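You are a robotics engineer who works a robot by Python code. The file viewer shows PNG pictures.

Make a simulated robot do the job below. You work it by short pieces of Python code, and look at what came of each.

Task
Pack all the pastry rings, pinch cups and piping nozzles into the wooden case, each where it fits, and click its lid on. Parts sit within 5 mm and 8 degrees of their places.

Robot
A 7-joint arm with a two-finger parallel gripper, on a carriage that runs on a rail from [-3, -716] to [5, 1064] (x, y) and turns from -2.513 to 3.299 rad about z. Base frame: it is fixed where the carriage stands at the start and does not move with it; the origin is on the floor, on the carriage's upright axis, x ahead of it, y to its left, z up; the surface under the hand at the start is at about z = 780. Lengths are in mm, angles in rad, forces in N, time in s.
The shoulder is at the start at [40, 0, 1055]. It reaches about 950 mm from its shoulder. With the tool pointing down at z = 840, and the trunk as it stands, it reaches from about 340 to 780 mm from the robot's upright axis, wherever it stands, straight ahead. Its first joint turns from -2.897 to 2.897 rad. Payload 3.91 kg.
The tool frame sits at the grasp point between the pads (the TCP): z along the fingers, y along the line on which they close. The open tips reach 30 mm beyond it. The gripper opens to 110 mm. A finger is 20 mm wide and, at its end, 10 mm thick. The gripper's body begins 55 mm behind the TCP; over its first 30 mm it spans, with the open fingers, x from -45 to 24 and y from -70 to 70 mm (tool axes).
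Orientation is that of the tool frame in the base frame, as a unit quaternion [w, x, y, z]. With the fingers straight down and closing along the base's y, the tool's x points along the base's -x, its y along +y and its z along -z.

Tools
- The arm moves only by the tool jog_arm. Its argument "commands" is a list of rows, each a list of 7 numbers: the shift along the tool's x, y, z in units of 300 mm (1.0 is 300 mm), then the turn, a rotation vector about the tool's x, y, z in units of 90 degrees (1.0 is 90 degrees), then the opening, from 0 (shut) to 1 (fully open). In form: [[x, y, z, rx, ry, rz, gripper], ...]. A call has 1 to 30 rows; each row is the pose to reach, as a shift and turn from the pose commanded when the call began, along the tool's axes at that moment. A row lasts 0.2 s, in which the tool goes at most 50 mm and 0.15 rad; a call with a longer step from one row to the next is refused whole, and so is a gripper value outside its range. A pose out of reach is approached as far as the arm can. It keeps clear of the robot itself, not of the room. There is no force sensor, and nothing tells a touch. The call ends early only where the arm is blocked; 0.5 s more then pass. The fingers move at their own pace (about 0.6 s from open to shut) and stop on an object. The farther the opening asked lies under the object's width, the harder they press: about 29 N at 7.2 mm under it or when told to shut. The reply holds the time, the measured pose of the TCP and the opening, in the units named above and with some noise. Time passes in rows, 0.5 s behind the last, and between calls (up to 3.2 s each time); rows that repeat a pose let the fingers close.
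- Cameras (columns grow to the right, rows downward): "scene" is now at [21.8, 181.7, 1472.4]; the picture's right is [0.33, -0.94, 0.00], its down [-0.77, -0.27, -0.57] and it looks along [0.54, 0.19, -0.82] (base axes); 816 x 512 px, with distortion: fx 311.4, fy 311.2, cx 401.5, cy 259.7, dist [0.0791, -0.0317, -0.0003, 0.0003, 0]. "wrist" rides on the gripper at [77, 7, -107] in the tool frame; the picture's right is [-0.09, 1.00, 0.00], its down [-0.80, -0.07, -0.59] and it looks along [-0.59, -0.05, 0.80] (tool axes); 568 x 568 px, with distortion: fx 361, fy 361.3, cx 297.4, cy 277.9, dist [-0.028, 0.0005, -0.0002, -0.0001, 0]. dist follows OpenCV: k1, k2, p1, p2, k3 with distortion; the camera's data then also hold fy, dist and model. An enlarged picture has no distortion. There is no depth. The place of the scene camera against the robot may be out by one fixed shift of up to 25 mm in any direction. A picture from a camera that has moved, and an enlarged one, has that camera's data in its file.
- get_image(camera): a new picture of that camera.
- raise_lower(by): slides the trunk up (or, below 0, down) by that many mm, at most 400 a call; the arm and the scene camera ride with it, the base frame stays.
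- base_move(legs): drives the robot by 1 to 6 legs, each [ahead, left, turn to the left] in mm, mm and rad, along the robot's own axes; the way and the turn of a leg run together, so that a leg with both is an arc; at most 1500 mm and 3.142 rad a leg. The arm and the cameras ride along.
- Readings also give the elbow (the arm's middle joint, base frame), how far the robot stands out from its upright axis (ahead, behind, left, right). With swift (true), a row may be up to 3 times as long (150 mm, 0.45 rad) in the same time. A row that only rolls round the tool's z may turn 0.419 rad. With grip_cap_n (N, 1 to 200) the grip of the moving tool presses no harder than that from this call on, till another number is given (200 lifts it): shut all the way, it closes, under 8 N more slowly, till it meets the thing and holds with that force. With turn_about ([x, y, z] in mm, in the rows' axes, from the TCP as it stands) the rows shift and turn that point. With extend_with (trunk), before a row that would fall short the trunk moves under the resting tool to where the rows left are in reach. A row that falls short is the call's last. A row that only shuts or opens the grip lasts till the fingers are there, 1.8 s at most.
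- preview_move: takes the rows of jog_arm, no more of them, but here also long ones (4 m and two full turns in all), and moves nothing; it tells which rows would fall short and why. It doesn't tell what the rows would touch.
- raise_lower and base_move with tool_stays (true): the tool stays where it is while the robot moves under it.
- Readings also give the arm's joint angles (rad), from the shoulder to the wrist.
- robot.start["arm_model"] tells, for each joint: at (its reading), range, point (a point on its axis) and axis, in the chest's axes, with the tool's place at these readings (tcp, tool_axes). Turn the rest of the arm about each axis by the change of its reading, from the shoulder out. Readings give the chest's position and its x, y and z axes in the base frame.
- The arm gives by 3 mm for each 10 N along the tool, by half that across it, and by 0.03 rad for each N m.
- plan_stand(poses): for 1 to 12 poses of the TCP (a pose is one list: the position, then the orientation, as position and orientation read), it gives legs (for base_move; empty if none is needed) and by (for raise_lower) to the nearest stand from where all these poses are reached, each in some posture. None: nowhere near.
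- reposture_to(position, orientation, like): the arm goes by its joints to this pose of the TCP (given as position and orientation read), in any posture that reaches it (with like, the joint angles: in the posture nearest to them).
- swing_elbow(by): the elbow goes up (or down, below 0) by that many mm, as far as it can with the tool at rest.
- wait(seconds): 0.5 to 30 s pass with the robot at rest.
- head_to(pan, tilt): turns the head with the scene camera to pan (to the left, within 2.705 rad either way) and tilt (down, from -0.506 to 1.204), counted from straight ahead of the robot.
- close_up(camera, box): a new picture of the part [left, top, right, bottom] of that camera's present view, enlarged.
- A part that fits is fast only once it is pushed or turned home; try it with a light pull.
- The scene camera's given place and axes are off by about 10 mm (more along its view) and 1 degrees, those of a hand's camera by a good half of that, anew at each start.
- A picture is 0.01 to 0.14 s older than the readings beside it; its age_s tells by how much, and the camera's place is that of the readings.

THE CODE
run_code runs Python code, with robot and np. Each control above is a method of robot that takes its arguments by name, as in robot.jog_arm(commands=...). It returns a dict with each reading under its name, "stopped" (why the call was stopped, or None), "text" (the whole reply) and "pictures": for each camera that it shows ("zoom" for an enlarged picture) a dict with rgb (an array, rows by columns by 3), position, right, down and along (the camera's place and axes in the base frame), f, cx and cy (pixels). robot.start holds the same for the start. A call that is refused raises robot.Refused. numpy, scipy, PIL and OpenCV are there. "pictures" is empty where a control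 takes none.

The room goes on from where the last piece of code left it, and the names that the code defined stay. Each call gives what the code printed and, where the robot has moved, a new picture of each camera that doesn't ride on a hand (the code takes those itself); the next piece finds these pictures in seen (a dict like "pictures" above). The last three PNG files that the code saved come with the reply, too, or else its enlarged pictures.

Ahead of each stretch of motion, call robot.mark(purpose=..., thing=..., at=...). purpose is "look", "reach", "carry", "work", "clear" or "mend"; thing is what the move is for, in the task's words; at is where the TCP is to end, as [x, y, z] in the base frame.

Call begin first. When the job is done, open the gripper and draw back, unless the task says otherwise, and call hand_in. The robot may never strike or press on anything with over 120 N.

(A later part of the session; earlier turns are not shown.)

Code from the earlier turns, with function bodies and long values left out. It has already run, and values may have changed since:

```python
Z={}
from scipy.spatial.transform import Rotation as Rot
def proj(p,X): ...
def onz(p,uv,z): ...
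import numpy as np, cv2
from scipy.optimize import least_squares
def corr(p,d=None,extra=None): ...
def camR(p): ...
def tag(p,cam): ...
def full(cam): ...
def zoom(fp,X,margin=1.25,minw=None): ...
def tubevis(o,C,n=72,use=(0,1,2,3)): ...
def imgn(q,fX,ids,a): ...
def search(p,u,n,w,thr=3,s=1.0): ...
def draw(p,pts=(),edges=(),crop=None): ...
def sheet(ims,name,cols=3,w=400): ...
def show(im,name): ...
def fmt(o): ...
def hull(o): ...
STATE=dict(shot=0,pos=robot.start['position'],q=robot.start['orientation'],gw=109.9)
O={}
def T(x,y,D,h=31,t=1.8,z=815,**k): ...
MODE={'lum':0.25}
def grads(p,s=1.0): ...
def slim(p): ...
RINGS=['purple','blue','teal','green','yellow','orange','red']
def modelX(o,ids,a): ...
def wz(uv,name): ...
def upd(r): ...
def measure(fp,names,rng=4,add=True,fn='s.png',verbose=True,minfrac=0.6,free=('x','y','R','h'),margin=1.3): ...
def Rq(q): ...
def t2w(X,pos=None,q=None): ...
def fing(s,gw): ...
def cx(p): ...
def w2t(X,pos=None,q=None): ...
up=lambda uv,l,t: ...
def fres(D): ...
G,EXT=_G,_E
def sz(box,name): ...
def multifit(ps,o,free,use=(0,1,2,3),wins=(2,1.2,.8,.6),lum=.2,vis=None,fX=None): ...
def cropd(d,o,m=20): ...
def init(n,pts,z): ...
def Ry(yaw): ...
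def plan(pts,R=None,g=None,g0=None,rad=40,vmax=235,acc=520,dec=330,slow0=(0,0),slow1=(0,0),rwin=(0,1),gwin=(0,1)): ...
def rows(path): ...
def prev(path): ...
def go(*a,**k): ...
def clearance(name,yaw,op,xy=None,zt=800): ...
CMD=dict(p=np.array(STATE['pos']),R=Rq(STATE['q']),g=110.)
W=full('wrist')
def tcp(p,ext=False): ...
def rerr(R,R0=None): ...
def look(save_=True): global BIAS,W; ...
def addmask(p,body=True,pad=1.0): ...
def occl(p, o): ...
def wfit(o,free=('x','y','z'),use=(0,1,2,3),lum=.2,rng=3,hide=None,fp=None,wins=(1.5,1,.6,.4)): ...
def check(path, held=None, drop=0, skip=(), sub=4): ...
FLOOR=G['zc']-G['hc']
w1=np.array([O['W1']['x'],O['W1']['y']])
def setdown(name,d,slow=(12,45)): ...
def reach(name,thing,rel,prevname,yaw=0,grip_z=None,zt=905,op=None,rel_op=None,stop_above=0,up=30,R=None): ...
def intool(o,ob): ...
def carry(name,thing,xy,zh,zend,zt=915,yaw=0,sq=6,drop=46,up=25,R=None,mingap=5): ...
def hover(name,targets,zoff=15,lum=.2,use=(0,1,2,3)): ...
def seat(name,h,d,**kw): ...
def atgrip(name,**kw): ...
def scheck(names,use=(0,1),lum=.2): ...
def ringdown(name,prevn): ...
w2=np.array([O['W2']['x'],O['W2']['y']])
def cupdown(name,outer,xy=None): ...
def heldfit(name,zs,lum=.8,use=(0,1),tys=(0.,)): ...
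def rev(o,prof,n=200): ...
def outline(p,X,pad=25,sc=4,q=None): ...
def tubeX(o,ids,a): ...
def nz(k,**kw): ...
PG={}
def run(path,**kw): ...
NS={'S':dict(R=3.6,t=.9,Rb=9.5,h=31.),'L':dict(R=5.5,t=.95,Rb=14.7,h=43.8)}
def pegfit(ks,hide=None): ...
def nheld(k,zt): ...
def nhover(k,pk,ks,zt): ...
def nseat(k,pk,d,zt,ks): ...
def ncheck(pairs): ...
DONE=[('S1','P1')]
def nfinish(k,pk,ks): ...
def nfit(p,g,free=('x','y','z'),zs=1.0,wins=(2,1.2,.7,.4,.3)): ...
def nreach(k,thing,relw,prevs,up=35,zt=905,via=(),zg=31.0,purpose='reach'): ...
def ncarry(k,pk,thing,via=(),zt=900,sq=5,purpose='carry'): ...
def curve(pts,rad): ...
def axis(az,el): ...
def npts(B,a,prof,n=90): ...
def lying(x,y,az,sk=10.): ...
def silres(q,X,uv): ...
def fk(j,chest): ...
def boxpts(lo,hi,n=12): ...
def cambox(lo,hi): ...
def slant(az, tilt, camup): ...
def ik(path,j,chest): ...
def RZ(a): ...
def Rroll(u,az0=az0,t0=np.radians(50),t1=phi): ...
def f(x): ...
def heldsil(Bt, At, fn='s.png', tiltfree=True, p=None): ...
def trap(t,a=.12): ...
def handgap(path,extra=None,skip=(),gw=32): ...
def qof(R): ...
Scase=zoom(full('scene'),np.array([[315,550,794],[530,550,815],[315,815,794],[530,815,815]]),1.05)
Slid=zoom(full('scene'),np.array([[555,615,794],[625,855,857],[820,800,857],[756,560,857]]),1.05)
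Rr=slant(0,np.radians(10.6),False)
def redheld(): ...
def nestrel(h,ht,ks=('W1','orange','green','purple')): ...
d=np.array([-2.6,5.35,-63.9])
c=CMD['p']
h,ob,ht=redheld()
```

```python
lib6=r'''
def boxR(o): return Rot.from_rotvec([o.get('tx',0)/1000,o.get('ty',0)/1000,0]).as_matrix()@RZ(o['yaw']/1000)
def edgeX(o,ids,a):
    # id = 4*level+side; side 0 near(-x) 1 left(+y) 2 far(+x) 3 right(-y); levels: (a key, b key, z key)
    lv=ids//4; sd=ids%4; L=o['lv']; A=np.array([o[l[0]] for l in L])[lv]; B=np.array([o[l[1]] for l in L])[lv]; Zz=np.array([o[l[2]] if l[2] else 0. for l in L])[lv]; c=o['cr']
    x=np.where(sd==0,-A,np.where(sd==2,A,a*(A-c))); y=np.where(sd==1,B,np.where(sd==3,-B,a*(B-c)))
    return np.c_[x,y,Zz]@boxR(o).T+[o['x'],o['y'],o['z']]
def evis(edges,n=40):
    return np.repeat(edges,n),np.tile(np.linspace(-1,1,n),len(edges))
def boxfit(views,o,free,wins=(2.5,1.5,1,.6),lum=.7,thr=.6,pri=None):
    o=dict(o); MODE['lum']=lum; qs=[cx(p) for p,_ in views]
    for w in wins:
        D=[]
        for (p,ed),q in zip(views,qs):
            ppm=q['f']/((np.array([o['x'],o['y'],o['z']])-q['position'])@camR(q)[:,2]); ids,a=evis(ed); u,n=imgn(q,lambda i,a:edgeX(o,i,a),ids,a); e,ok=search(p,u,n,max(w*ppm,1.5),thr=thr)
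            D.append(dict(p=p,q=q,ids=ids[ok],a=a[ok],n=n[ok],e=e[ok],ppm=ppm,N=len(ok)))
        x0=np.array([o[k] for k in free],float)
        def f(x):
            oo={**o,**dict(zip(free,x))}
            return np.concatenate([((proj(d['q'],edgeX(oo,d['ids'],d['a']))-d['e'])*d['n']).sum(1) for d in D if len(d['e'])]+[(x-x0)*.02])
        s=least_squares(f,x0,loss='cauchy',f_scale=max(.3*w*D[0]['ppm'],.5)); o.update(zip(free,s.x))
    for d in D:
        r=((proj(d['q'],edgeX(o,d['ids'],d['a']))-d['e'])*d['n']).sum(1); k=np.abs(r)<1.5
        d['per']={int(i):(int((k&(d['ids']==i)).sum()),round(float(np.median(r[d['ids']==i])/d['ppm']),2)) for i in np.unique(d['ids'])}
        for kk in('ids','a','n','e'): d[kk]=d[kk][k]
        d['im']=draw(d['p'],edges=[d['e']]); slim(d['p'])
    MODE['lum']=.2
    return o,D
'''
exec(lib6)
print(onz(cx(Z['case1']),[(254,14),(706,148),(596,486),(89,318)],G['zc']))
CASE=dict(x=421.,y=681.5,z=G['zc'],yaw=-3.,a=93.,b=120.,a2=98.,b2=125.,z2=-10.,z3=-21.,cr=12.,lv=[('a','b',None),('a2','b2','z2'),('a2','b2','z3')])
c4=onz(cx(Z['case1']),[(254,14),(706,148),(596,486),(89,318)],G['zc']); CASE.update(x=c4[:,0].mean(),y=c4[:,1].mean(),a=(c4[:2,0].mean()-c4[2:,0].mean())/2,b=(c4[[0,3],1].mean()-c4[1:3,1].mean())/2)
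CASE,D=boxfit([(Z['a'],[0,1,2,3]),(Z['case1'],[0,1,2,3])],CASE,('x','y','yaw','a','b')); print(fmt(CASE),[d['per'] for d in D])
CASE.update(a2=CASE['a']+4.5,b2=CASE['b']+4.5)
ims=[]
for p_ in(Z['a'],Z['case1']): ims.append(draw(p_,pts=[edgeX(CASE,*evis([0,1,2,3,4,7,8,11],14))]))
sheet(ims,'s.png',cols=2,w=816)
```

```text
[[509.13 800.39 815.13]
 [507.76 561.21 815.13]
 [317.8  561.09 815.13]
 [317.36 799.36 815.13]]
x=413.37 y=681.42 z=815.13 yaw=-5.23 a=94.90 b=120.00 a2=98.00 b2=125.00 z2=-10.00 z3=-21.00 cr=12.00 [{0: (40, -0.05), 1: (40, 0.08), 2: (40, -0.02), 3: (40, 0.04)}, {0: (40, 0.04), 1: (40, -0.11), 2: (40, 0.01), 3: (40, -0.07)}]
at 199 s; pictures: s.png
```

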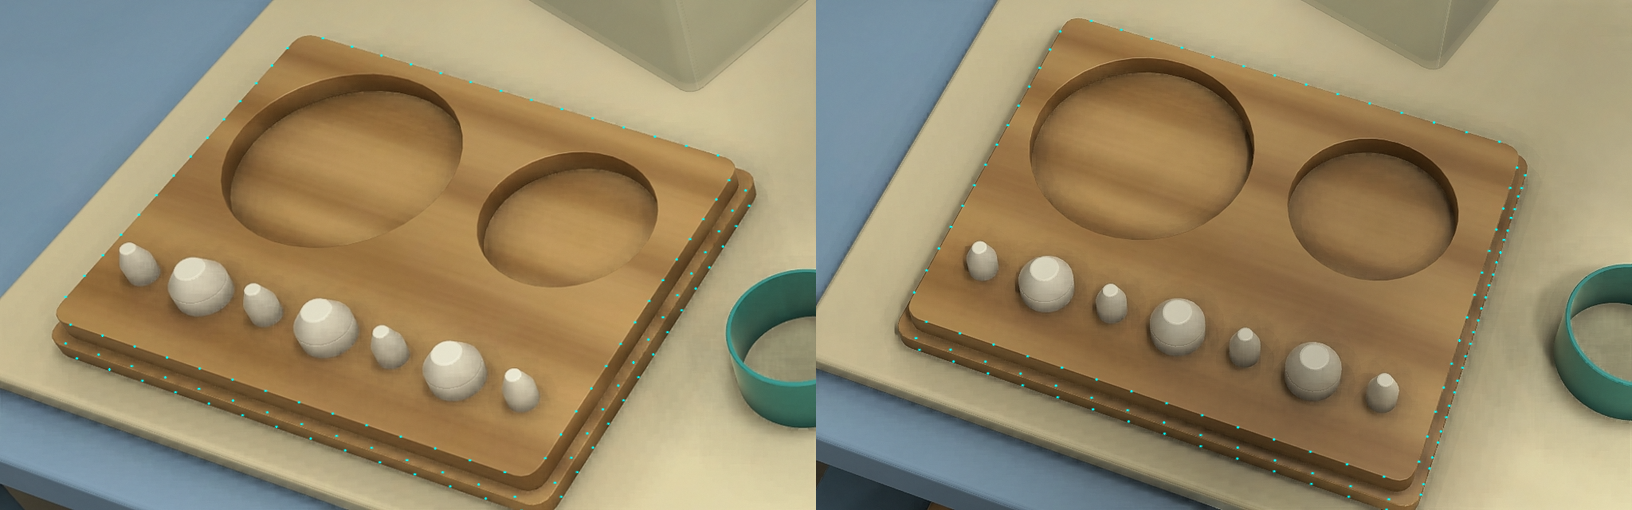

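```python
CASE.update(a2=100.,b2=125.,z2=-11.5)
CASE,D=boxfit([(Z['a'],[4,7,8,11]),(Z['case1'],[4,7,8])],CASE,('a2','b2','z2','z3'),wins=(1.5,1,.7,.6),lum=1.); print(fmt(CASE),[d['per'] for d in D])
ims=[d['im'] for d in D]
LID=dict(x=688.,y=708.,z=794.,yaw=-262.,a=99.,b=124.,zt=62.,cr=14.,lv=[('a','b',None),('a','b','zt')],tx=0.,ty=0.)
ims+=[draw(p_,pts=[edgeX(LID,*evis(range(8),14))]) for p_ in(Z['b'],Z['lid1'])]
sheet(ims,'s.png',cols=2,w=816)
```

```text
x=413.37 y=681.42 z=815.13 yaw=-5.23 a=94.90 b=120.00 a2=100.23 b2=125.22 z2=-11.79 z3=-20.77 cr=12.00 [{4: (40, -0.14), 7: (40, 0.0), 8: (38, 0.01), 11: (40, -0.01)}, {4: (40, 0.1), 7: (40, 0.0), 8: (38, -0.0)}]
at 199 s; pictures: s.png
```

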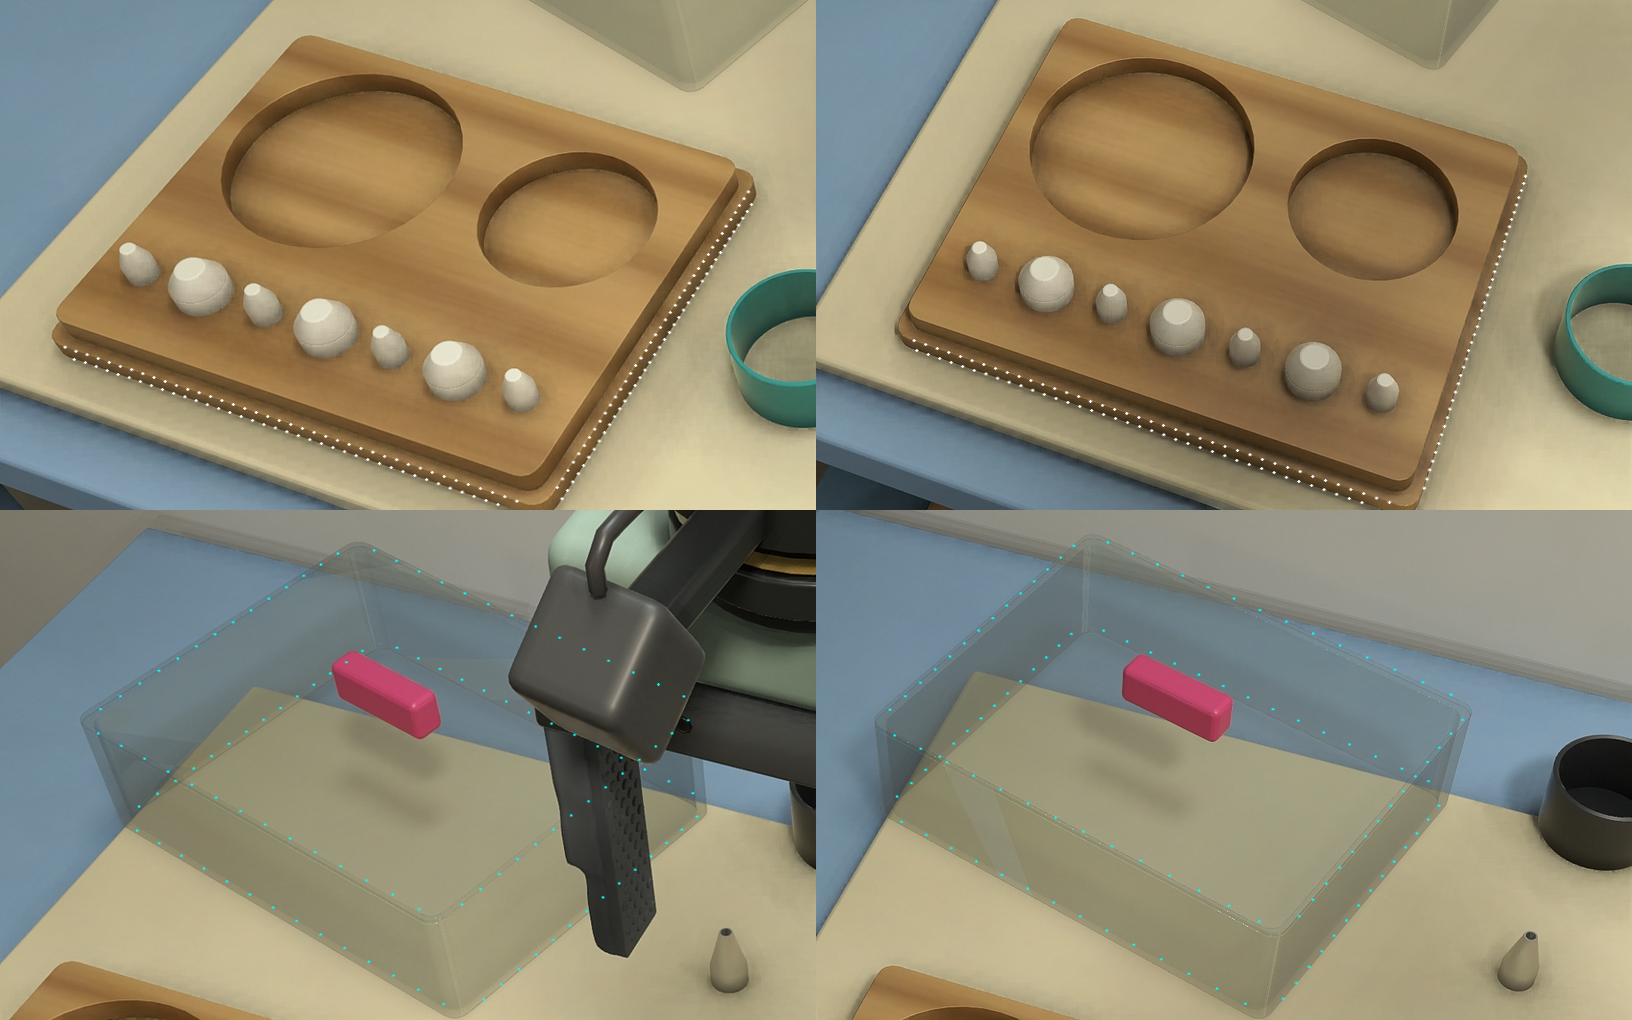

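```python
LID.update(a=100.2,b=125.2,x=686.5,y=707.5)
L1_,D=boxfit([(Z['b'],[0,3,5,6]),(Z['lid1'],[0,3,5,6]),(Slid,[0,3,5,6])],LID,('x','y','yaw','zt'),wins=(4,3,2,1,.7),lum=1.,thr=.4); print(fmt(L1_),[d['per'] for d in D])
L2_,D=boxfit([(Z['b'],[0,3,5,6]),(Z['lid1'],[0,3,5,6]),(Slid,[0,3,5,6])],L1_,('x','y','yaw','zt','a','b'),wins=(1,.7),lum=1.,thr=.4); print(fmt(L2_),[d['per'] for d in D])
ims=[d['im'] for d in D[:2]]
HD=dict(x=L1_['x'],y=L1_['y'],z=794.+L1_['zt'],yaw=L1_['yaw'],a=8.,b=30.,zt=22.,cr=4.,lv=[('a','b',None),('a','b','zt')])
H1,D=boxfit([(Z['b'],[0,3,5,6]),(Z['lid1'],[0,3,5,6])],HD,('x','y','yaw','a','b','zt'),wins=(4,3,2,1,.7),lum=.2,thr=2); print(fmt(H1),[d['per'] for d in D])
ims+=[cv2.resize(d['im'][110:260,270:510],None,fx=3.4,fy=3.4) for d in D]
sheet(ims,'s.png',cols=2,w=816)
```

```text
x=685.08 y=708.22 z=794.00 yaw=-278.78 a=100.20 b=125.20 zt=64.33 cr=14.00 tx=0.00 ty=0.00 [{0: (40, 0.05), 3: (38, 0.24), 5: (40, -0.1), 6: (29, 0.08)}, {0: (40, 0.02), 3: (40, -0.02), 5: (39, 0.2), 6: (37, 0.11)}, {0: (40, -0.18), 3: (40, -0.26), 5: (38, 0.07), 6: (35, -0.07)}]
x=684.80 y=708.08 z=794.00 yaw=-278.76 a=100.00 b=124.91 zt=64.78 cr=14.00 tx=0.00 ty=0.00 [{0: (40, 0.06), 3: (36, 0.29), 5: (40, -0.01), 6: (28, 0.04)}, {0: (40, 0.03), 3: (40, 0.04), 5: (39, 0.08), 6: (36, 0.04)}, {0: (40, -0.16), 3: (40, -0.17), 5: (40, -0.1), 6: (35, -0.13)}]
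x=685.73 y=708.10 z=858.33 yaw=-280.22 a=6.65 b=28.23 zt=21.50 cr=4.00 [{0: (40, -0.08), 5: (40, -0.01), 6: (40, 0.04)}, {0: (40, 0.07), 3: (40, 0.01), 5: (40, 0.02), 6: (40, -0.06)}]
at 199 s; pictures: s.png
```

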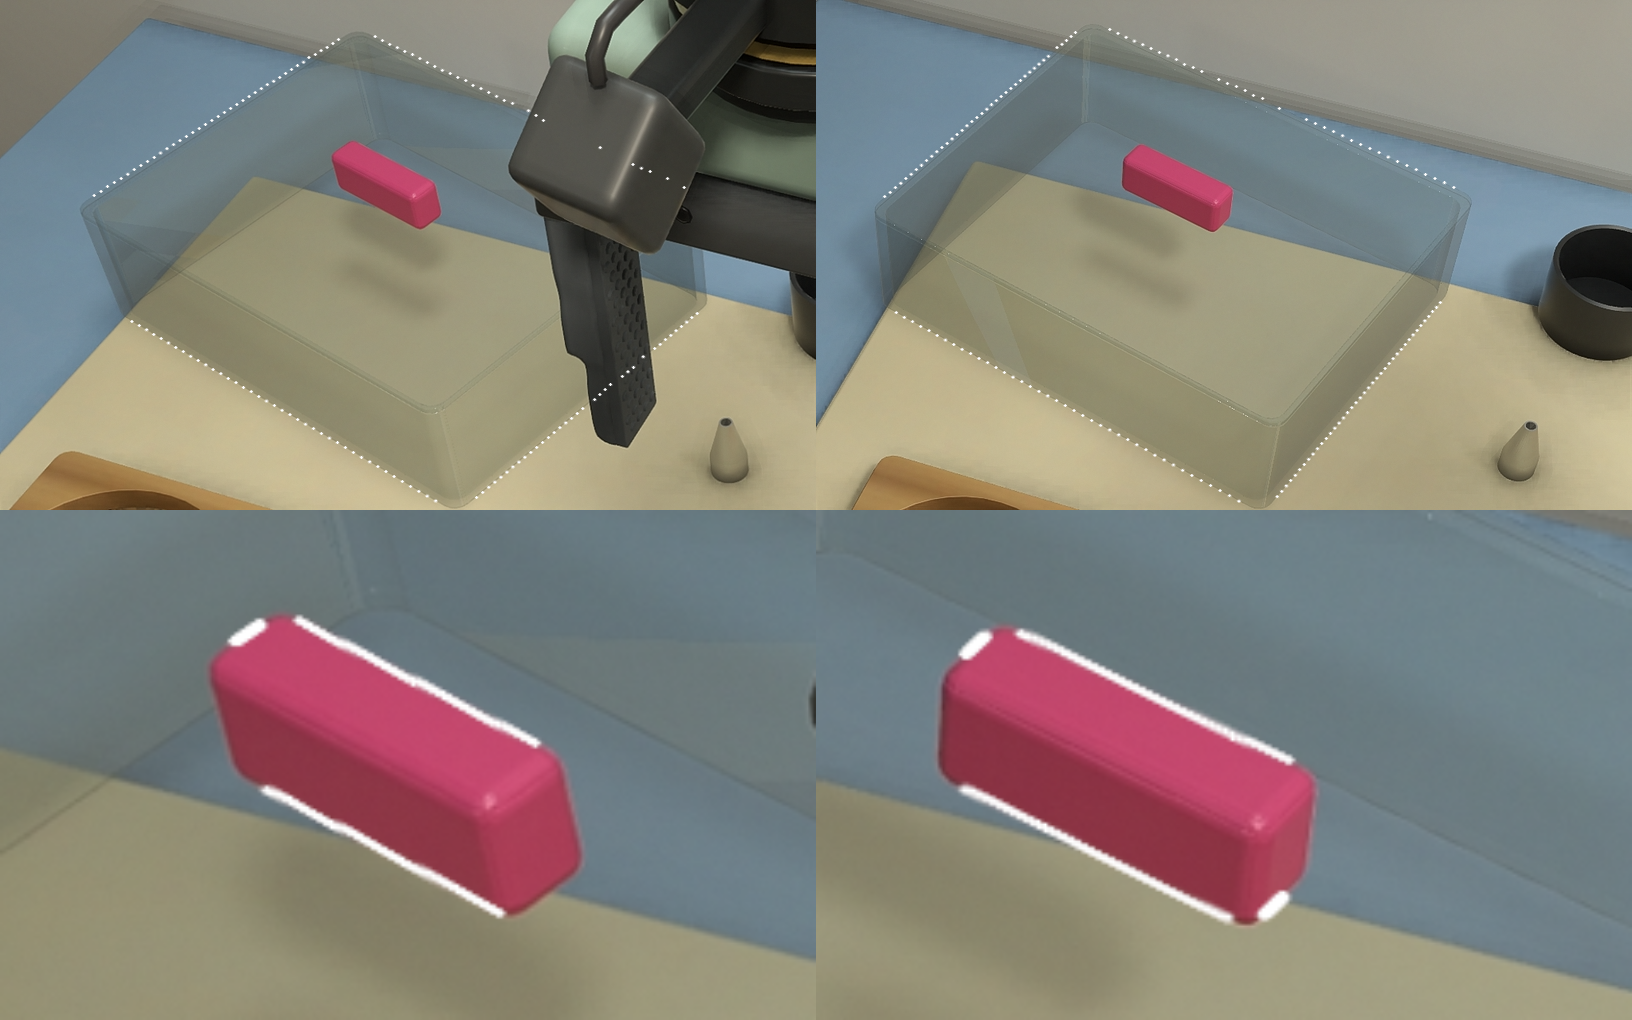

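```python
LID=dict(L1_,x=685.2,y=708.1,zt=64.5); O['red']=T(w1[0],w1[1],103.7,z=FLOOR+31)
BIAS0=np.array([-1.2,.8,.5]); ly=np.degrees(LID['yaw']/1000)+90
tg=np.array([LID['x'],LID['y'],858.5+32.5])-BIAS0; c=CMD['p']; CMD['g']=103.
robot.mark(purpose='reach',thing='lid of the wooden case',at=[LID['x'],LID['y'],891.])
path=plan([[c[0],c[1],932],[tg[0],tg[1],932],tg],R=Ry(ly),g0=110,g=34,rad=[(50,60),(50,17)],rwin=(34,-30),gwin=(50,-45),slow0=(18,70),slow1=(18,60))
assert check(path,skip=RINGS)>4
print(ik(path,STATE['r']['joint angles'],np.array(STATE['r']['chest position']))[::3])
run(path,grip_cap_n=200); pos,R=look()
S=full('scene'); p=zoom(S,np.r_[hull(O['W1']),hull(O['W2']),[[315,812,800],[315,555,800]]],1.05); Spre=p; show(p['rgb'],'c.png')
```

```text
gaps [('pink', 11.6), ('black', 16.6), ('ycup', 21.2)]
[[-0.02  0.5   0.28  2.29 -0.76  0.26  0.98]
 [ 0.21  0.39  0.53  2.26 -0.58  0.43  0.71]
 [ 0.39  0.55  0.7   1.98 -0.56  0.68  0.17]
 [ 0.41  0.75  0.78  1.68 -0.63  0.91 -0.27]
 [ 0.32  0.99  0.82  1.26 -0.72  1.18 -0.75]
 [ 0.31  1.06  0.79  1.23 -0.75  1.15 -0.77]]
t 202.5 pos [683.9, 707.8, 890.9] q [0.001, -0.6, 0.8, 0.002] gw 34.0 stopped None j [0.307, 1.054, 0.799, 1.241, -0.752, 1.145, -0.761]
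   rows 16 err [-2.5  0.5  0.4] rot [ 4.4   0.81 -5.01]
   tcp [685.28 706.96 891.67] bias [-1.12 -0.34  1.17] rot [ 4.5  -0.04 -4.39] read-cam [-1.38  0.84 -0.77]
at 203 s; pictures: scene, w.png, c.png
```

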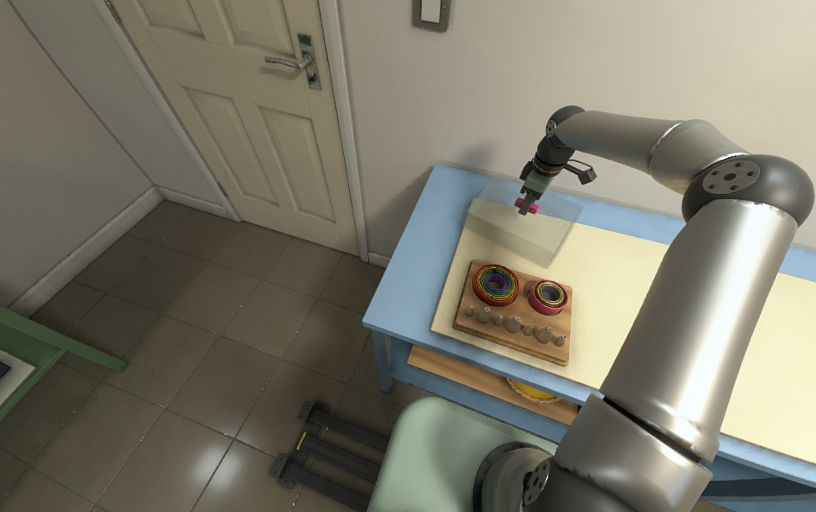

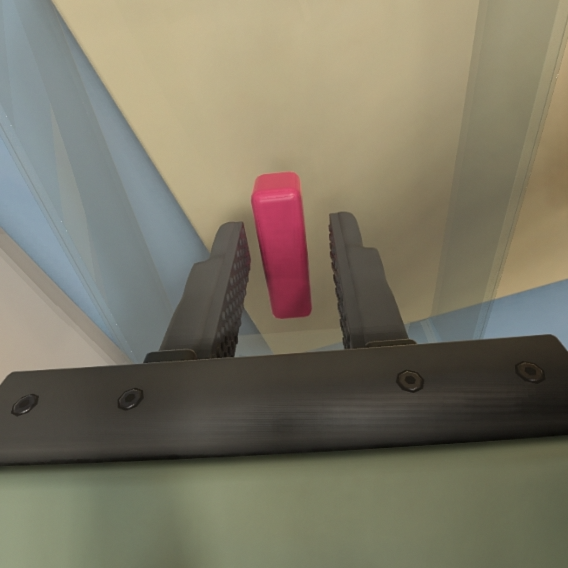

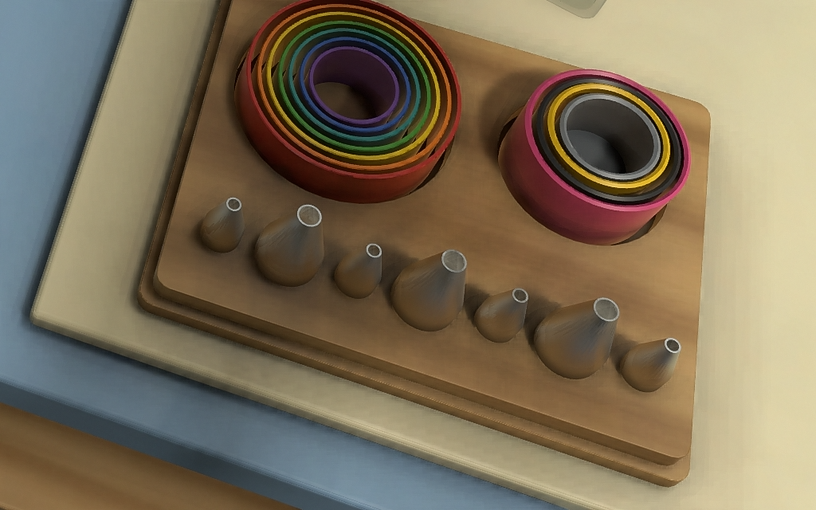

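```python
CB8=np.array([[x,y,z] for x in(310,517) for y in(553,810) for z in(794,860)],float)
Spre=zoom(S,CB8,1.02)
c2,D=boxfit([(Spre,[0,1,3,4,5,8,9])],CASE,('x','y','yaw','z'),wins=(2.5,1.5,1,.6),lum=1.); print('case now',np.array([c2[k]-CASE[k] for k in('x','y','z','yaw')]),D[0]['per'])
c1,D=boxfit([(Scase,[0,1,3,4,7,8])],CASE,('x','y','yaw'),wins=(1.5,1,.6),lum=1.); print('case before',np.array([c1[k]-CASE[k] for k in('x','y','z','yaw')]))
EXT[('scene',Spre['shot'])]=np.r_[[CASE[k]-c2[k] for k in 'xyz'],0,0,0]
for k in RINGS+['pink','black','ycup','gcup']:
    w_=w1 if k in RINGS else w2; o=dict(O[k],all=True,x=w_[0]+.4,y=w_[1]+.4,z=FLOOR+31 if k in RINGS else {'pink':845,'black':846,'ycup':847,'gcup':848}[k])
    o,D=multifit([Spre]+([Scase] if k!='red' else []),o,('x','y','z') if k!='red' else ('x','y'),use=(0,1),wins=(.9,.7,.5),lum=1.)
    print(k,np.array([o['x']-w_[0],o['y']-w_[1],o['z']-FLOOR]),[round(float(d['frac']),2) for d in D])
for k,pk in DONE:
    g=dict(x=PG[pk]['x'],y=PG[pk]['y']+.4,z=G['zc']+NS[k[0]]['h'],all=True,**NS[k[0]])
    o,D=multifit([Spre,Scase],g,('x','y','z'),use=(0,1),wins=(.9,.6,.5),lum=1.); print(k,np.array([o['x']-g['x'],o['y']-PG[pk]['y'],o['z']-g['z']]),[round(float(d['frac']),2) for d in D])
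show(Spre['rgb'],'c.png')
HD=dict(H1,x=685.2,y=708.1,z=858.5,a=6.9,b=28.2,zt=21.5,cr=4.)
ph=addmask(zoom(W,edgeX(HD,*evis(range(8),3)),1.2)); ph['mask']&=False
H2,D=boxfit([(ph,[4,5,6,3])],HD,('x','y','yaw'),wins=(2,1.2,.7,.4),lum=.2,thr=2); print(fmt(H2),D[0]['per'],intool(H2,dict(p=ph))[0]); show(D[0]['im'],'s.png')
```

```text
case now [ 0.24  0.51 -0.54  0.39] {0: (40, 0.0), 1: (40, -0.22), 3: (40, 0.01), 4: (40, -0.01), 5: (40, 0.06), 8: (40, 0.05), 9: (29, 0.34)}
case before [-0.03  0.36  0.    0.57]
purple [-0.45  0.27 32.08] [1.0, 1.0]
blue [ 0.07 -0.05 32.14] [1.0, 1.0]
teal [ 0.11  0.32 32.18] [1.0, 1.0]
green [-0.44  0.12 32.3 ] [1.0, 1.0]
yellow [-0.25  0.75 32.31] [1.0, 1.0]
orange [-0.43  0.34 32.24] [1.0, 0.96]
red [ 1.03  0.52 31.  ] [0.89]
pink [ 0.07  0.25 42.11] [0.96, 0.97]
black [-0.39  0.1  43.  ] [0.95, 0.95]
ycup [ 0.62  0.48 44.32] [1.0, 1.0]
gcup [-0.34  0.18 45.23] [1.0, 1.0]
S1 [-0.67  0.35  2.19] [0.93, 0.68]
L1 [-0.66  0.52  0.67] [0.81, 0.78]
S2 [-0.99  0.42  1.46] [0.99, 0.68]
L2 [-0.44  0.77  0.68] [0.87, 0.78]
S3 [-0.24  0.14  1.55] [0.92, 0.85]
L3 [-0.27 -0.02  0.6 ] [0.95, 0.95]
S4 [-0.81  0.15  1.62] [0.73, 0.8]
x=685.01 y=707.85 z=858.50 yaw=-281.57 a=6.90 b=28.20 zt=21.50 cr=4.00 {3: (40, 0.05), 4: (40, 0.0), 5: (29, -0.18)} [-0.64  0.47 33.17]
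at 203 s; pictures: c.png, s.png
```

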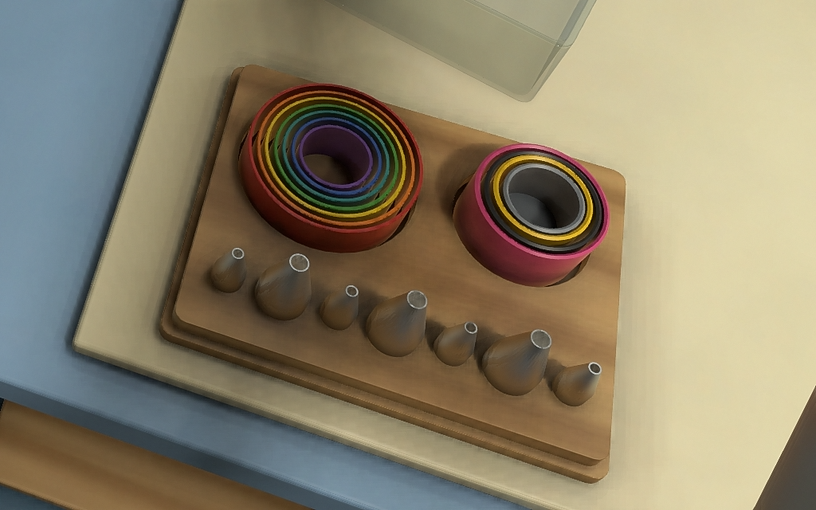

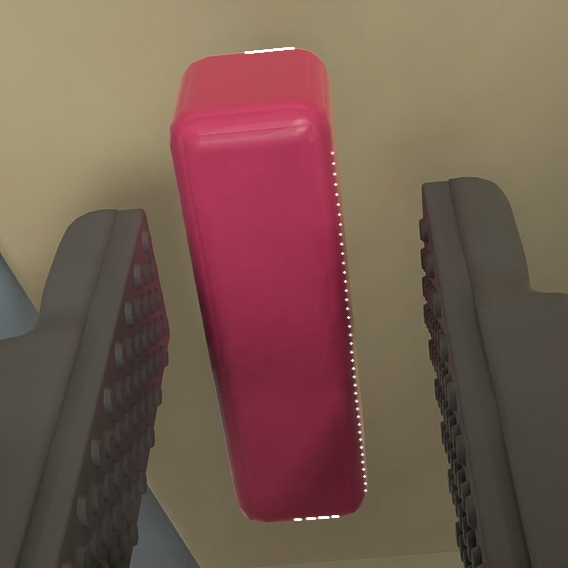

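```python
robot.mark(purpose='carry',thing='lid of the wooden case',at=[CASE['x'],CASE['y'],900.])
c=CMD['p']; tgxy=np.array([CASE['x'],CASE['y']+.3])-BIAS0[:2]+[0,.8]; Rl=Ry(90+np.degrees(CASE['yaw']/1000))
path=plan([[c[0],c[1],c[2]+88],[tgxy[0],tgxy[1],c[2]+88],[tgxy[0],tgxy[1],c[2]+80]],R=Rl,g0=0.,rad=[(30,30),(30,7)],rwin=(70,-15),slow0=(10,50),vmax=170,acc=300,dec=250)
# lowest gap of the lid's rim to the packed parts
gap=1e9
for p_,R_,g_ in path:
    yaw=np.arctan2(R_[1,0],R_[0,0])+np.pi/2; E=edgeX(dict(LID,x=p_[0],y=p_[1],z=p_[2]-c[2]+794,yaw=yaw*1000,cr=0.),*evis(range(4),60))
    for k,o in O.items():
        if k[0] in 'QWP': continue
        gap=min(gap,np.hypot(np.maximum(np.hypot(E[:,0]-o['x'],E[:,1]-o['y'])-o['R'],0),np.maximum(E[:,2]-o['z'],0)).min())
print('gap',gap); assert gap>10
run(path); pos,R=look()
S=full('scene'); LB8=np.array([[x,y,z] for x in(308,519) for y in(551,812) for z in(794,945)],float); Sh=zoom(S,LB8,1.02)
Lh=dict(LID,x=pos[0],y=pos[1],z=pos[2]-33.2-64.5,yaw=CASE['yaw'])
show(draw(Sh,pts=[edgeX(Lh,*evis(range(8),10))]),'c.png')
```

```text
gap 23.071327962021087
t 206.2 pos [412.3, 682.7, 972.4] q [0.001, -0.702, 0.712, 0.0] gw 17.5 stopped None j [0.922, 0.419, 1.208, 2.241, -0.546, 0.819, -0.915]
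   rows 15 err [-2.27  0.98  1.9 ] rot [ 1.41 -1.42 -8.91]
   tcp [412.9  681.37 969.6 ] bias [-1.67 -0.35 -0.9 ] rot [ 4.39 -2.05 -8.33] read-cam [-0.6   1.33  2.8 ]
at 206 s; pictures: scene, w.png, c.png
```

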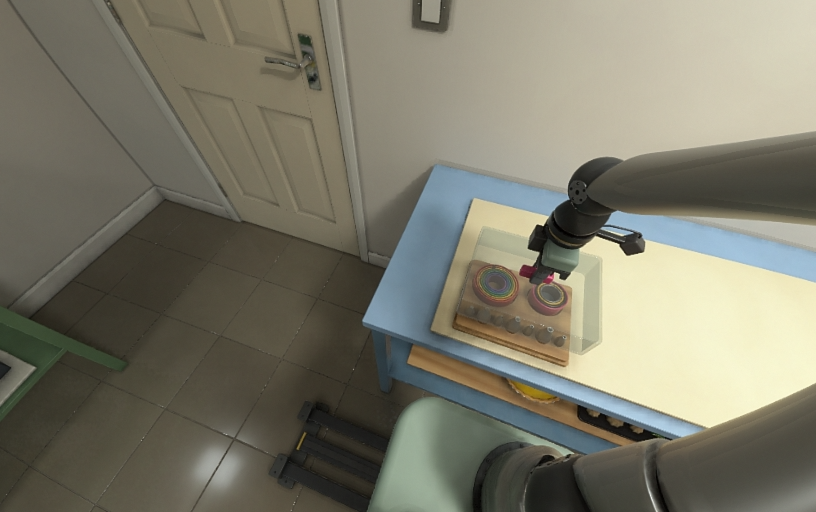

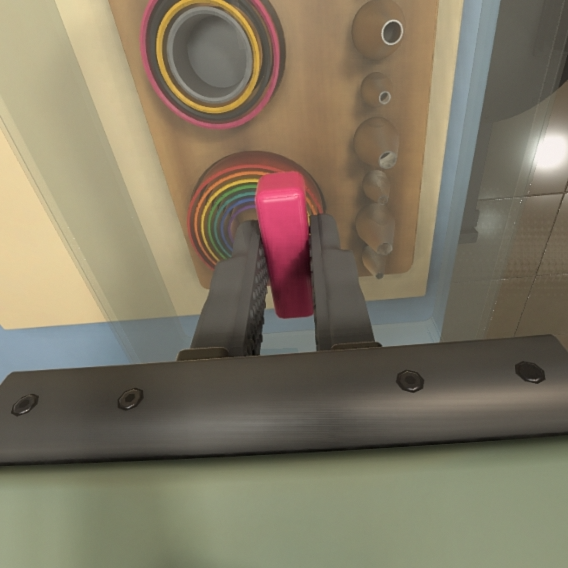

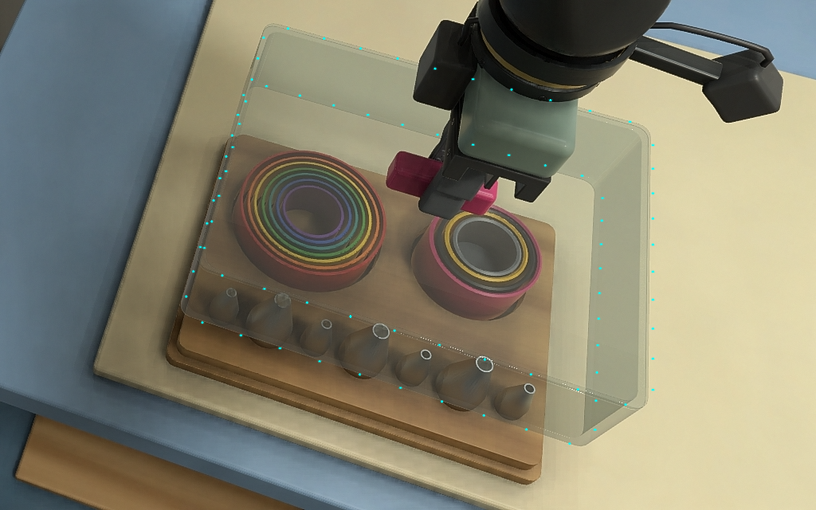

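```python
def lidrel(L0,cedges=(0,4,5,8,9),ledges=(0,1,6,7),free=('x','y','z','yaw','tx','ty'),wins=(4,2.5,1.5,1,.6)):
    global Sh
    S=full('scene'); Sh=zoom(S,np.array([[x,y,z] for x in(308,519) for y in(551,812) for z in(794,L0['z']+66)],float),1.04)
    c_,D1=boxfit([(Sh,list(cedges))],dict(c2),('x','y','yaw'),wins=(1.5,1,.6),lum=1.)
    l_,D2=boxfit([(Sh,list(ledges))],L0,('x','y','z'),wins=wins[:3],lum=1.,thr=.4)
    l_,D2=boxfit([(Sh,list(ledges))],l_,free,wins=wins[2:],lum=1.,thr=.4)
    print('case',np.array([c_[k] for k in('x','y','z','yaw')]),D1[0]['per']); print('lid ',np.array([l_[k] for k in('x','y','z','yaw','tx','ty')]),D2[0]['per'])
    show(draw(Sh,edges=[D1[0]['e'],D2[0]['e']]),'c.png'); return c_,l_
c_,l_=lidrel(dict(Lh,yaw=-13.))
print(pos,STATE['pos'],CMD['p'])
H2,D=boxfit([(tag(robot.close_up(camera='wrist',box=[190,150,380,340])['pictures']['zoom'],'wrist'),[4,5,6,3])],dict(HD,x=pos[0],y=pos[1]+.6,z=pos[2]-33.2,yaw=-13.,a=8.,cr=5.),('x','y','yaw','a'),wins=(2,1.2,.7,.4),lum=.2,thr=2); print(fmt(H2),D[0]['per'],intool(H2,D[0])[0])
show(draw(W,pts=[edgeX(dict(l_,x=l_['x']-.24,y=l_['y']-.5),*evis(range(8),30))]),'s.png')
```

```text
case [413.67 680.99 814.59  -5.1 ] {0: (40, -0.1), 4: (40, 0.02), 5: (39, -0.14), 8: (40, 0.13), 9: (40, 0.14)}
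lid  [413.92 683.32 871.84  -7.3    3.35 -11.09] {0: (38, -0.0), 1: (40, 0.01), 6: (33, -0.02), 7: (40, -0.01)}
[412.9  681.37 969.6 ] [412.3 682.7 972.4] [414.57 681.72 970.5 ]
x=412.76 y=682.30 z=936.40 yaw=-26.17 a=8.38 b=28.20 zt=21.50 cr=5.00 {3: (40, 0.07), 4: (34, 0.0), 5: (40, -0.11), 6: (23, 0.0)} [-0.79  0.22 33.2 ]
at 206 s; pictures: c.png, s.png
```

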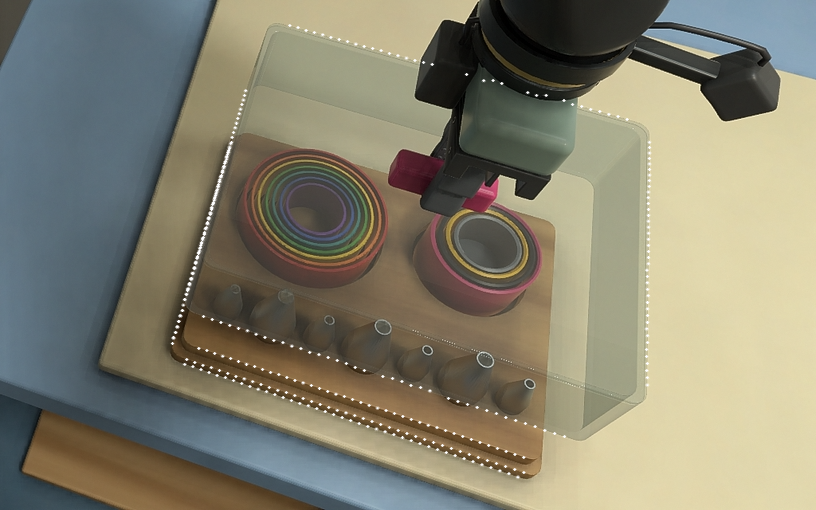

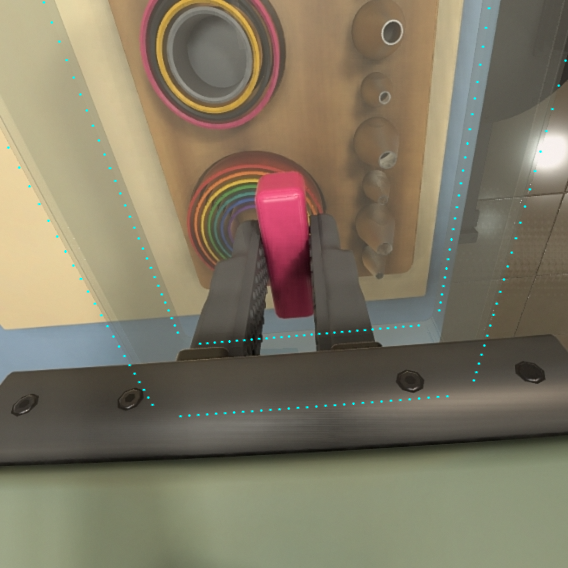

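```python
c=CMD['p']; go([c+[0,-1.8,-15],c+[0,-1.8,-48]],R=RZ(.004)@CMD['R'],rad=7,vmax=90,rwin=(0,.6))
pos,R=look()
c_,l_=lidrel(dict(l_,y=l_['y']-1.8,z=l_['z']-48,tx=0.,ty=0.,yaw=-5.),cedges=(4,8,9),free=('x','y','z','yaw'),wins=(2,1.5,1,.8,.6))
Wz=addmask(full('wrist'))
Lw=dict(l_,x=l_['x']-c_['x']+CASE['x'],y=l_['y']-c_['y']+CASE['y'],z=l_['z']+.5)
im=cv2.resize(Wz['rgb'].astype('uint8'),None,fx=2,fy=2,interpolation=cv2.INTER_CUBIC)
for X,col in((edgeX(Lw,*evis([0,1,2,4,6],16)),(0,255,255)),(edgeX(CASE,*evis([0,1,2],17)),(255,0,0))):
    for u in proj(corr(Wz),X):
        if np.abs(u).max()<3000: cv2.circle(im,(int(u[0]*2+1),int(u[1]*2+1)),2,col,-1)
show(im[:800],'s.png')
```

```text
t 207.4 pos [412.2, 681.0, 923.1] q [0.002, -0.706, 0.708, 0.001] gw 17.5 stopped None j [0.78, 0.503, 1.047, 2.279, -0.686, 0.714, -0.81]
   rows 4 err [-2.37  1.08  0.6 ] rot [ 4.24 -1.42 -1.6 ]
   tcp [413.88 679.51 923.04] bias [-0.69 -0.41  0.54] rot [ 5.12 -0.86 -4.5 ] read-cam [-1.68  1.49  0.06]
case [413.7  680.93 814.59  -2.87] {4: (40, -0.06), 8: (40, 0.08), 9: (40, -0.0)}
lid  [414.88 681.88 822.73  -1.89   0.     0.  ] {0: (28, 0.18), 1: (40, -0.04), 6: (29, -0.12), 7: (40, 0.11)}
at 207 s; pictures: scene, w.png, c.png, s.png
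```

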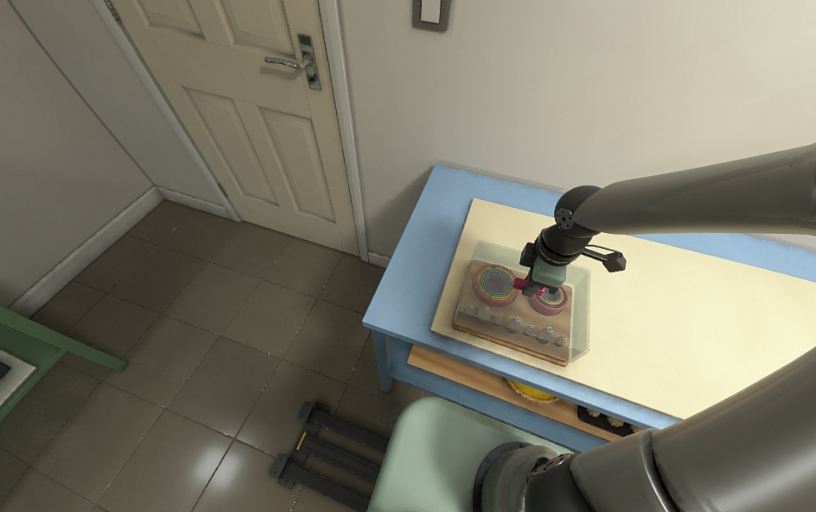

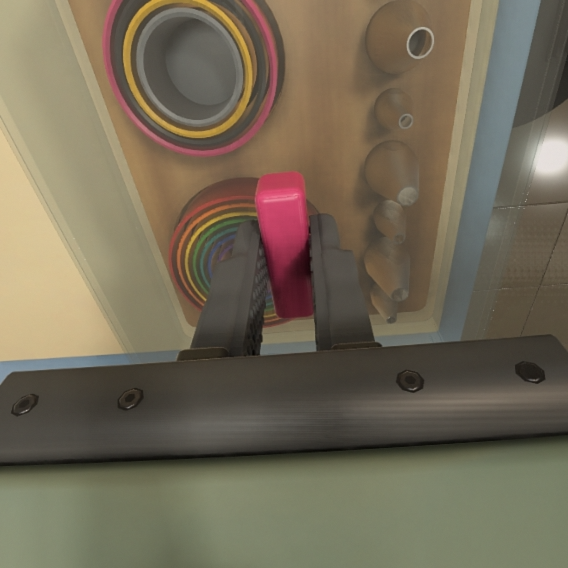

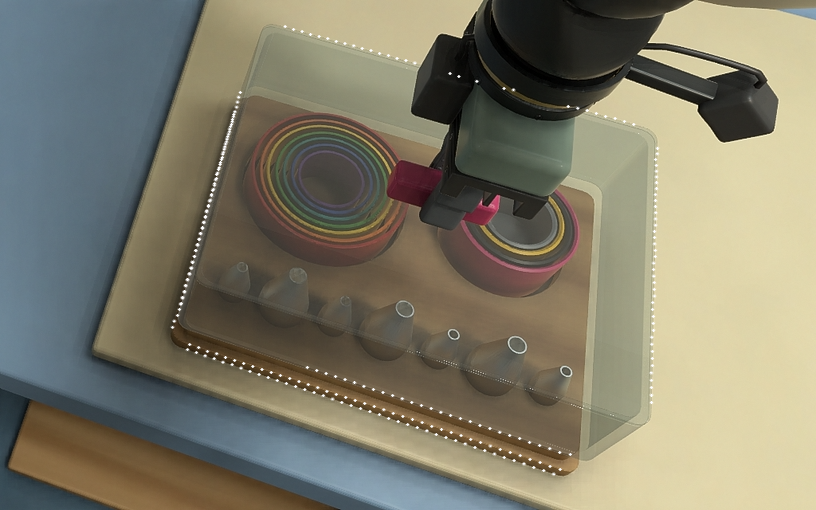

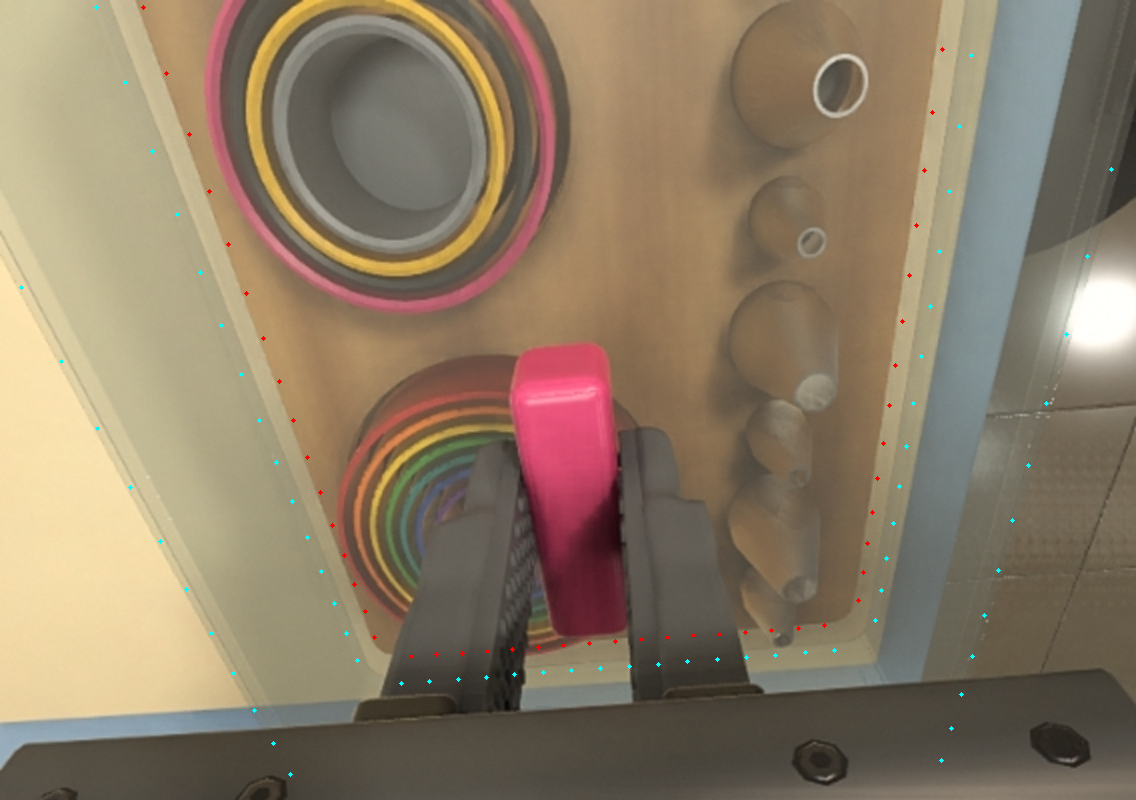

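```python
def wristrel(zl):
    pw=addmask(full('wrist'))
    cw,D1=boxfit([(pw,[0,1,2])],dict(CASE,x=CASE['x']+1,y=CASE['y']-1),('x','y','z','yaw'),wins=(2,1.5,1),lum=.5,thr=1)
    li=dict(LID,x=cw['x'],y=cw['y'],z=cw['z']+zl,yaw=cw['yaw'],a=97.4,b=122.4,cr=12.)
    li,D2=boxfit([(pw,[0,1,2])],li,('x','y','yaw','a','b')[:4],wins=(2,1.5,1),lum=1.,thr=.5)
    print('deck',np.array([cw[k] for k in('x','y','z','yaw')]),D1[0]['per']); print('lid-deck',np.array([li[k]-cw[k] for k in('x','y','yaw')]),'a',round(li['a'],2),D2[0]['per'])
    im=cv2.resize(pw['rgb'].astype('uint8'),None,fx=2,fy=2,interpolation=cv2.INTER_CUBIC)
    for E,col in((D1[0]['e'],(255,0,0)),(D2[0]['e'],(0,255,255))):
        for u in E: cv2.circle(im,(int(u[0]*2+1),int(u[1]*2+1)),1,col,-1)
    show(im[:800],'s.png'); return cw,li
cw,li=wristrel(9.)
```

```text
deck [414.91 679.84 814.77  -6.32] {0: (34, 0.02), 1: (6, 0.02), 2: (35, -0.01)}
lid-deck [-0.44  1.66  5.16] a 96.39 {0: (33, -0.02), 1: (12, -0.01), 2: (34, 0.0)}
at 207 s; pictures: s.png
```

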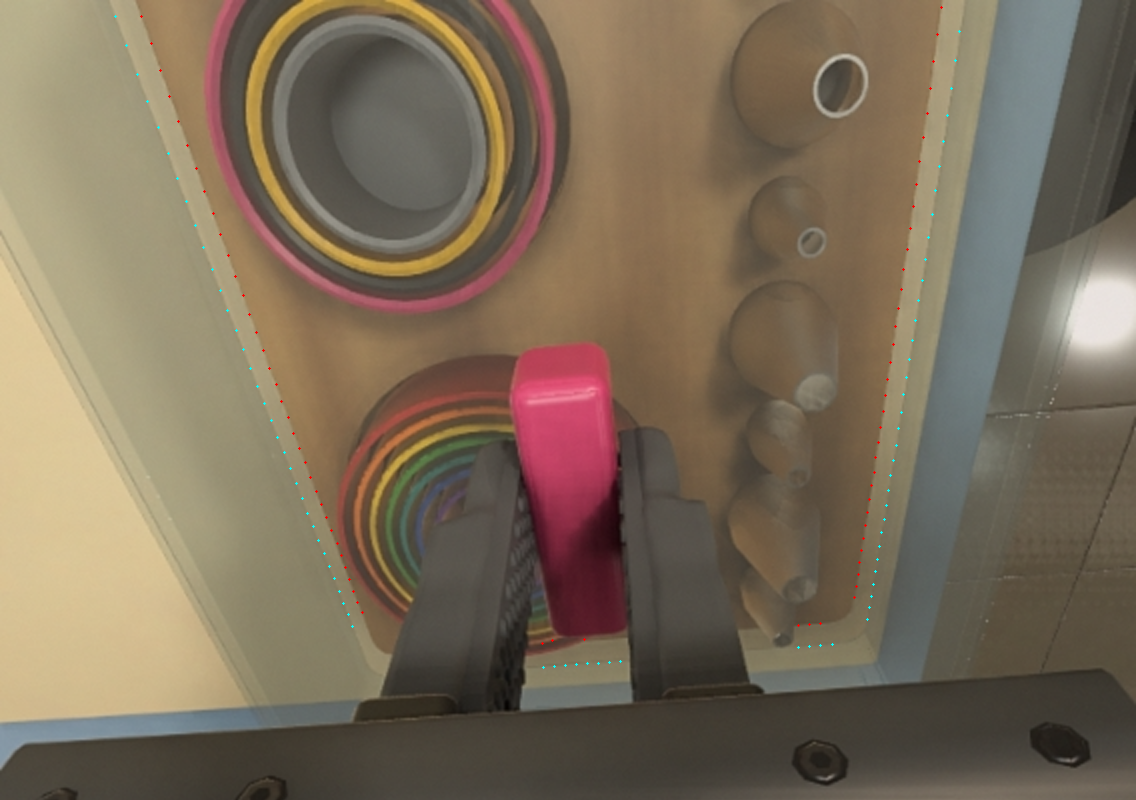

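```python
pos,R=look(False); ests=[]
for k,xy_,z_ in(('pink',w2+[.3,.3],845.3),('gcup',w2+[0,.15],848.4),('ycup',w2+[.9,.5],847.4)):
    t,ob2=wfit(dict(O[k],x=xy_[0]+1,y=xy_[1]-1,z=z_),rng=2.5,use=(0,1),lum=.8); tt_,Rt=intool(t,ob2)
    e=Rt@tt_+[CASE['x']-xy_[0],CASE['y']-xy_[1],G['zc']-z_]; ests.append(e); print(k,round(ob2['frac'],2),'deck centre from tcp',e)
print('deck edges',np.array([cw['x'],cw['y'],cw['z']])-tcp(Wz)[0])
ph=tag(robot.close_up(camera='wrist',box=[190,150,380,340])['pictures']['zoom'],'wrist'); pos,R=tcp(ph)
# handle as a rounded bar: fit its outline
def bar(x,n=8):
    a,b,hh,r=9.,x[4],x[5],x[6]; t=np.linspace(0,np.pi/2,n); U=np.array([[np.cos(e)*np.cos(f),np.cos(e)*np.sin(f),np.sin(e)] for e in t for f in t])
    P=np.concatenate([([a-r,b-r,hh/2-r]+r*U)*[sx,sy,sz] for sx in(-1,1) for sy in(-1,1) for sz in(-1,1)])
    return P@RZ(x[3]/1000).T+[x[0],x[1],x[2]+hh/2]
S=full('scene'); pl=tag(robot.close_up(camera='scene',box=[420,255,556,340])['pictures']['zoom'],'scene')
show(cv2.resize(pl['rgb'][:,130:470].astype('uint8'),None,fx=2.2,fy=2.2,interpolation=cv2.INTER_CUBIC),'c.png')
c3,D1=boxfit([(pl,[4,8])],dict(c_),('x',),wins=(1,.6),lum=1.)
Sh=zoom(S,np.array([[x,y,z] for x in(308,519) for y in(551,812) for z in(794,888)],float),1.04)
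c3,D1=boxfit([(Sh,[1,2,3,4,8])],dict(c_),('x','y','yaw','z'),wins=(1.5,1,.6),lum=.6); print(np.array([c3[k] for k in('x','y','z','yaw')]),D1[0]['per'])
for k,xy_,z_ in(('pink',w2+[.3,.3],845.3),('green',w1+[0,.3],835.)):
    o,D=multifit([Sh],dict(O[k],all=True,x=xy_[0],y=xy_[1],z=z_),('x','y'),use=(0,1),wins=(1,.7,.5),lum=1.); print(k,'scene case centre',np.array([o['x'],o['y']])-xy_+[CASE['x'],CASE['y']],round(D[0]['frac'],2))
l3,D2=boxfit([(Sh,[0,1,6,7])],l_,('x','y','z','yaw'),wins=(1,.6),lum=1.,thr=.4); print('lid',np.array([l3[k] for k in('x','y','z','yaw')]),D2[0]['per'])
l4,D2=boxfit([(Sh,[2,3])],dict(l3,a=96.6,b=121.6),('a','b'),wins=(2,1.5,1,.6),lum=1.,thr=.4); print('inner',l4['a'],l4['b'],D2[0]['per'])
```

```text
tcp [413.88 679.51 923.04] bias [-0.69 -0.41  0.54] rot [ 5.12 -0.86 -4.5 ] read-cam [-1.68  1.49  0.06]
pink 0.75 deck centre from tcp [   1.24    0.76 -108.44]
gcup 0.98 deck centre from tcp [   1.19    0.82 -108.31]
ycup 0.92 deck centre from tcp [   1.36    0.81 -108.37]
deck edges [   1.03    0.34 -108.28]
[413.74 682.06 814.54  -4.22] {1: (39, 0.01), 2: (26, 0.04), 3: (40, -0.01), 4: (40, -0.08), 8: (40, 0.02)}
pink scene case centre [413.43 681.93] 0.65
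green scene case centre [413.64 681.79] 0.98
lid [414.83 681.93 822.8   -1.88] {0: (28, 0.13), 1: (40, -0.03), 6: (28, -0.09), 7: (40, 0.08)}
inner 95.71516359231487 121.19807775264145 {2: (35, 0.01), 3: (40, 0.01)}
at 207 s; pictures: c.png
```

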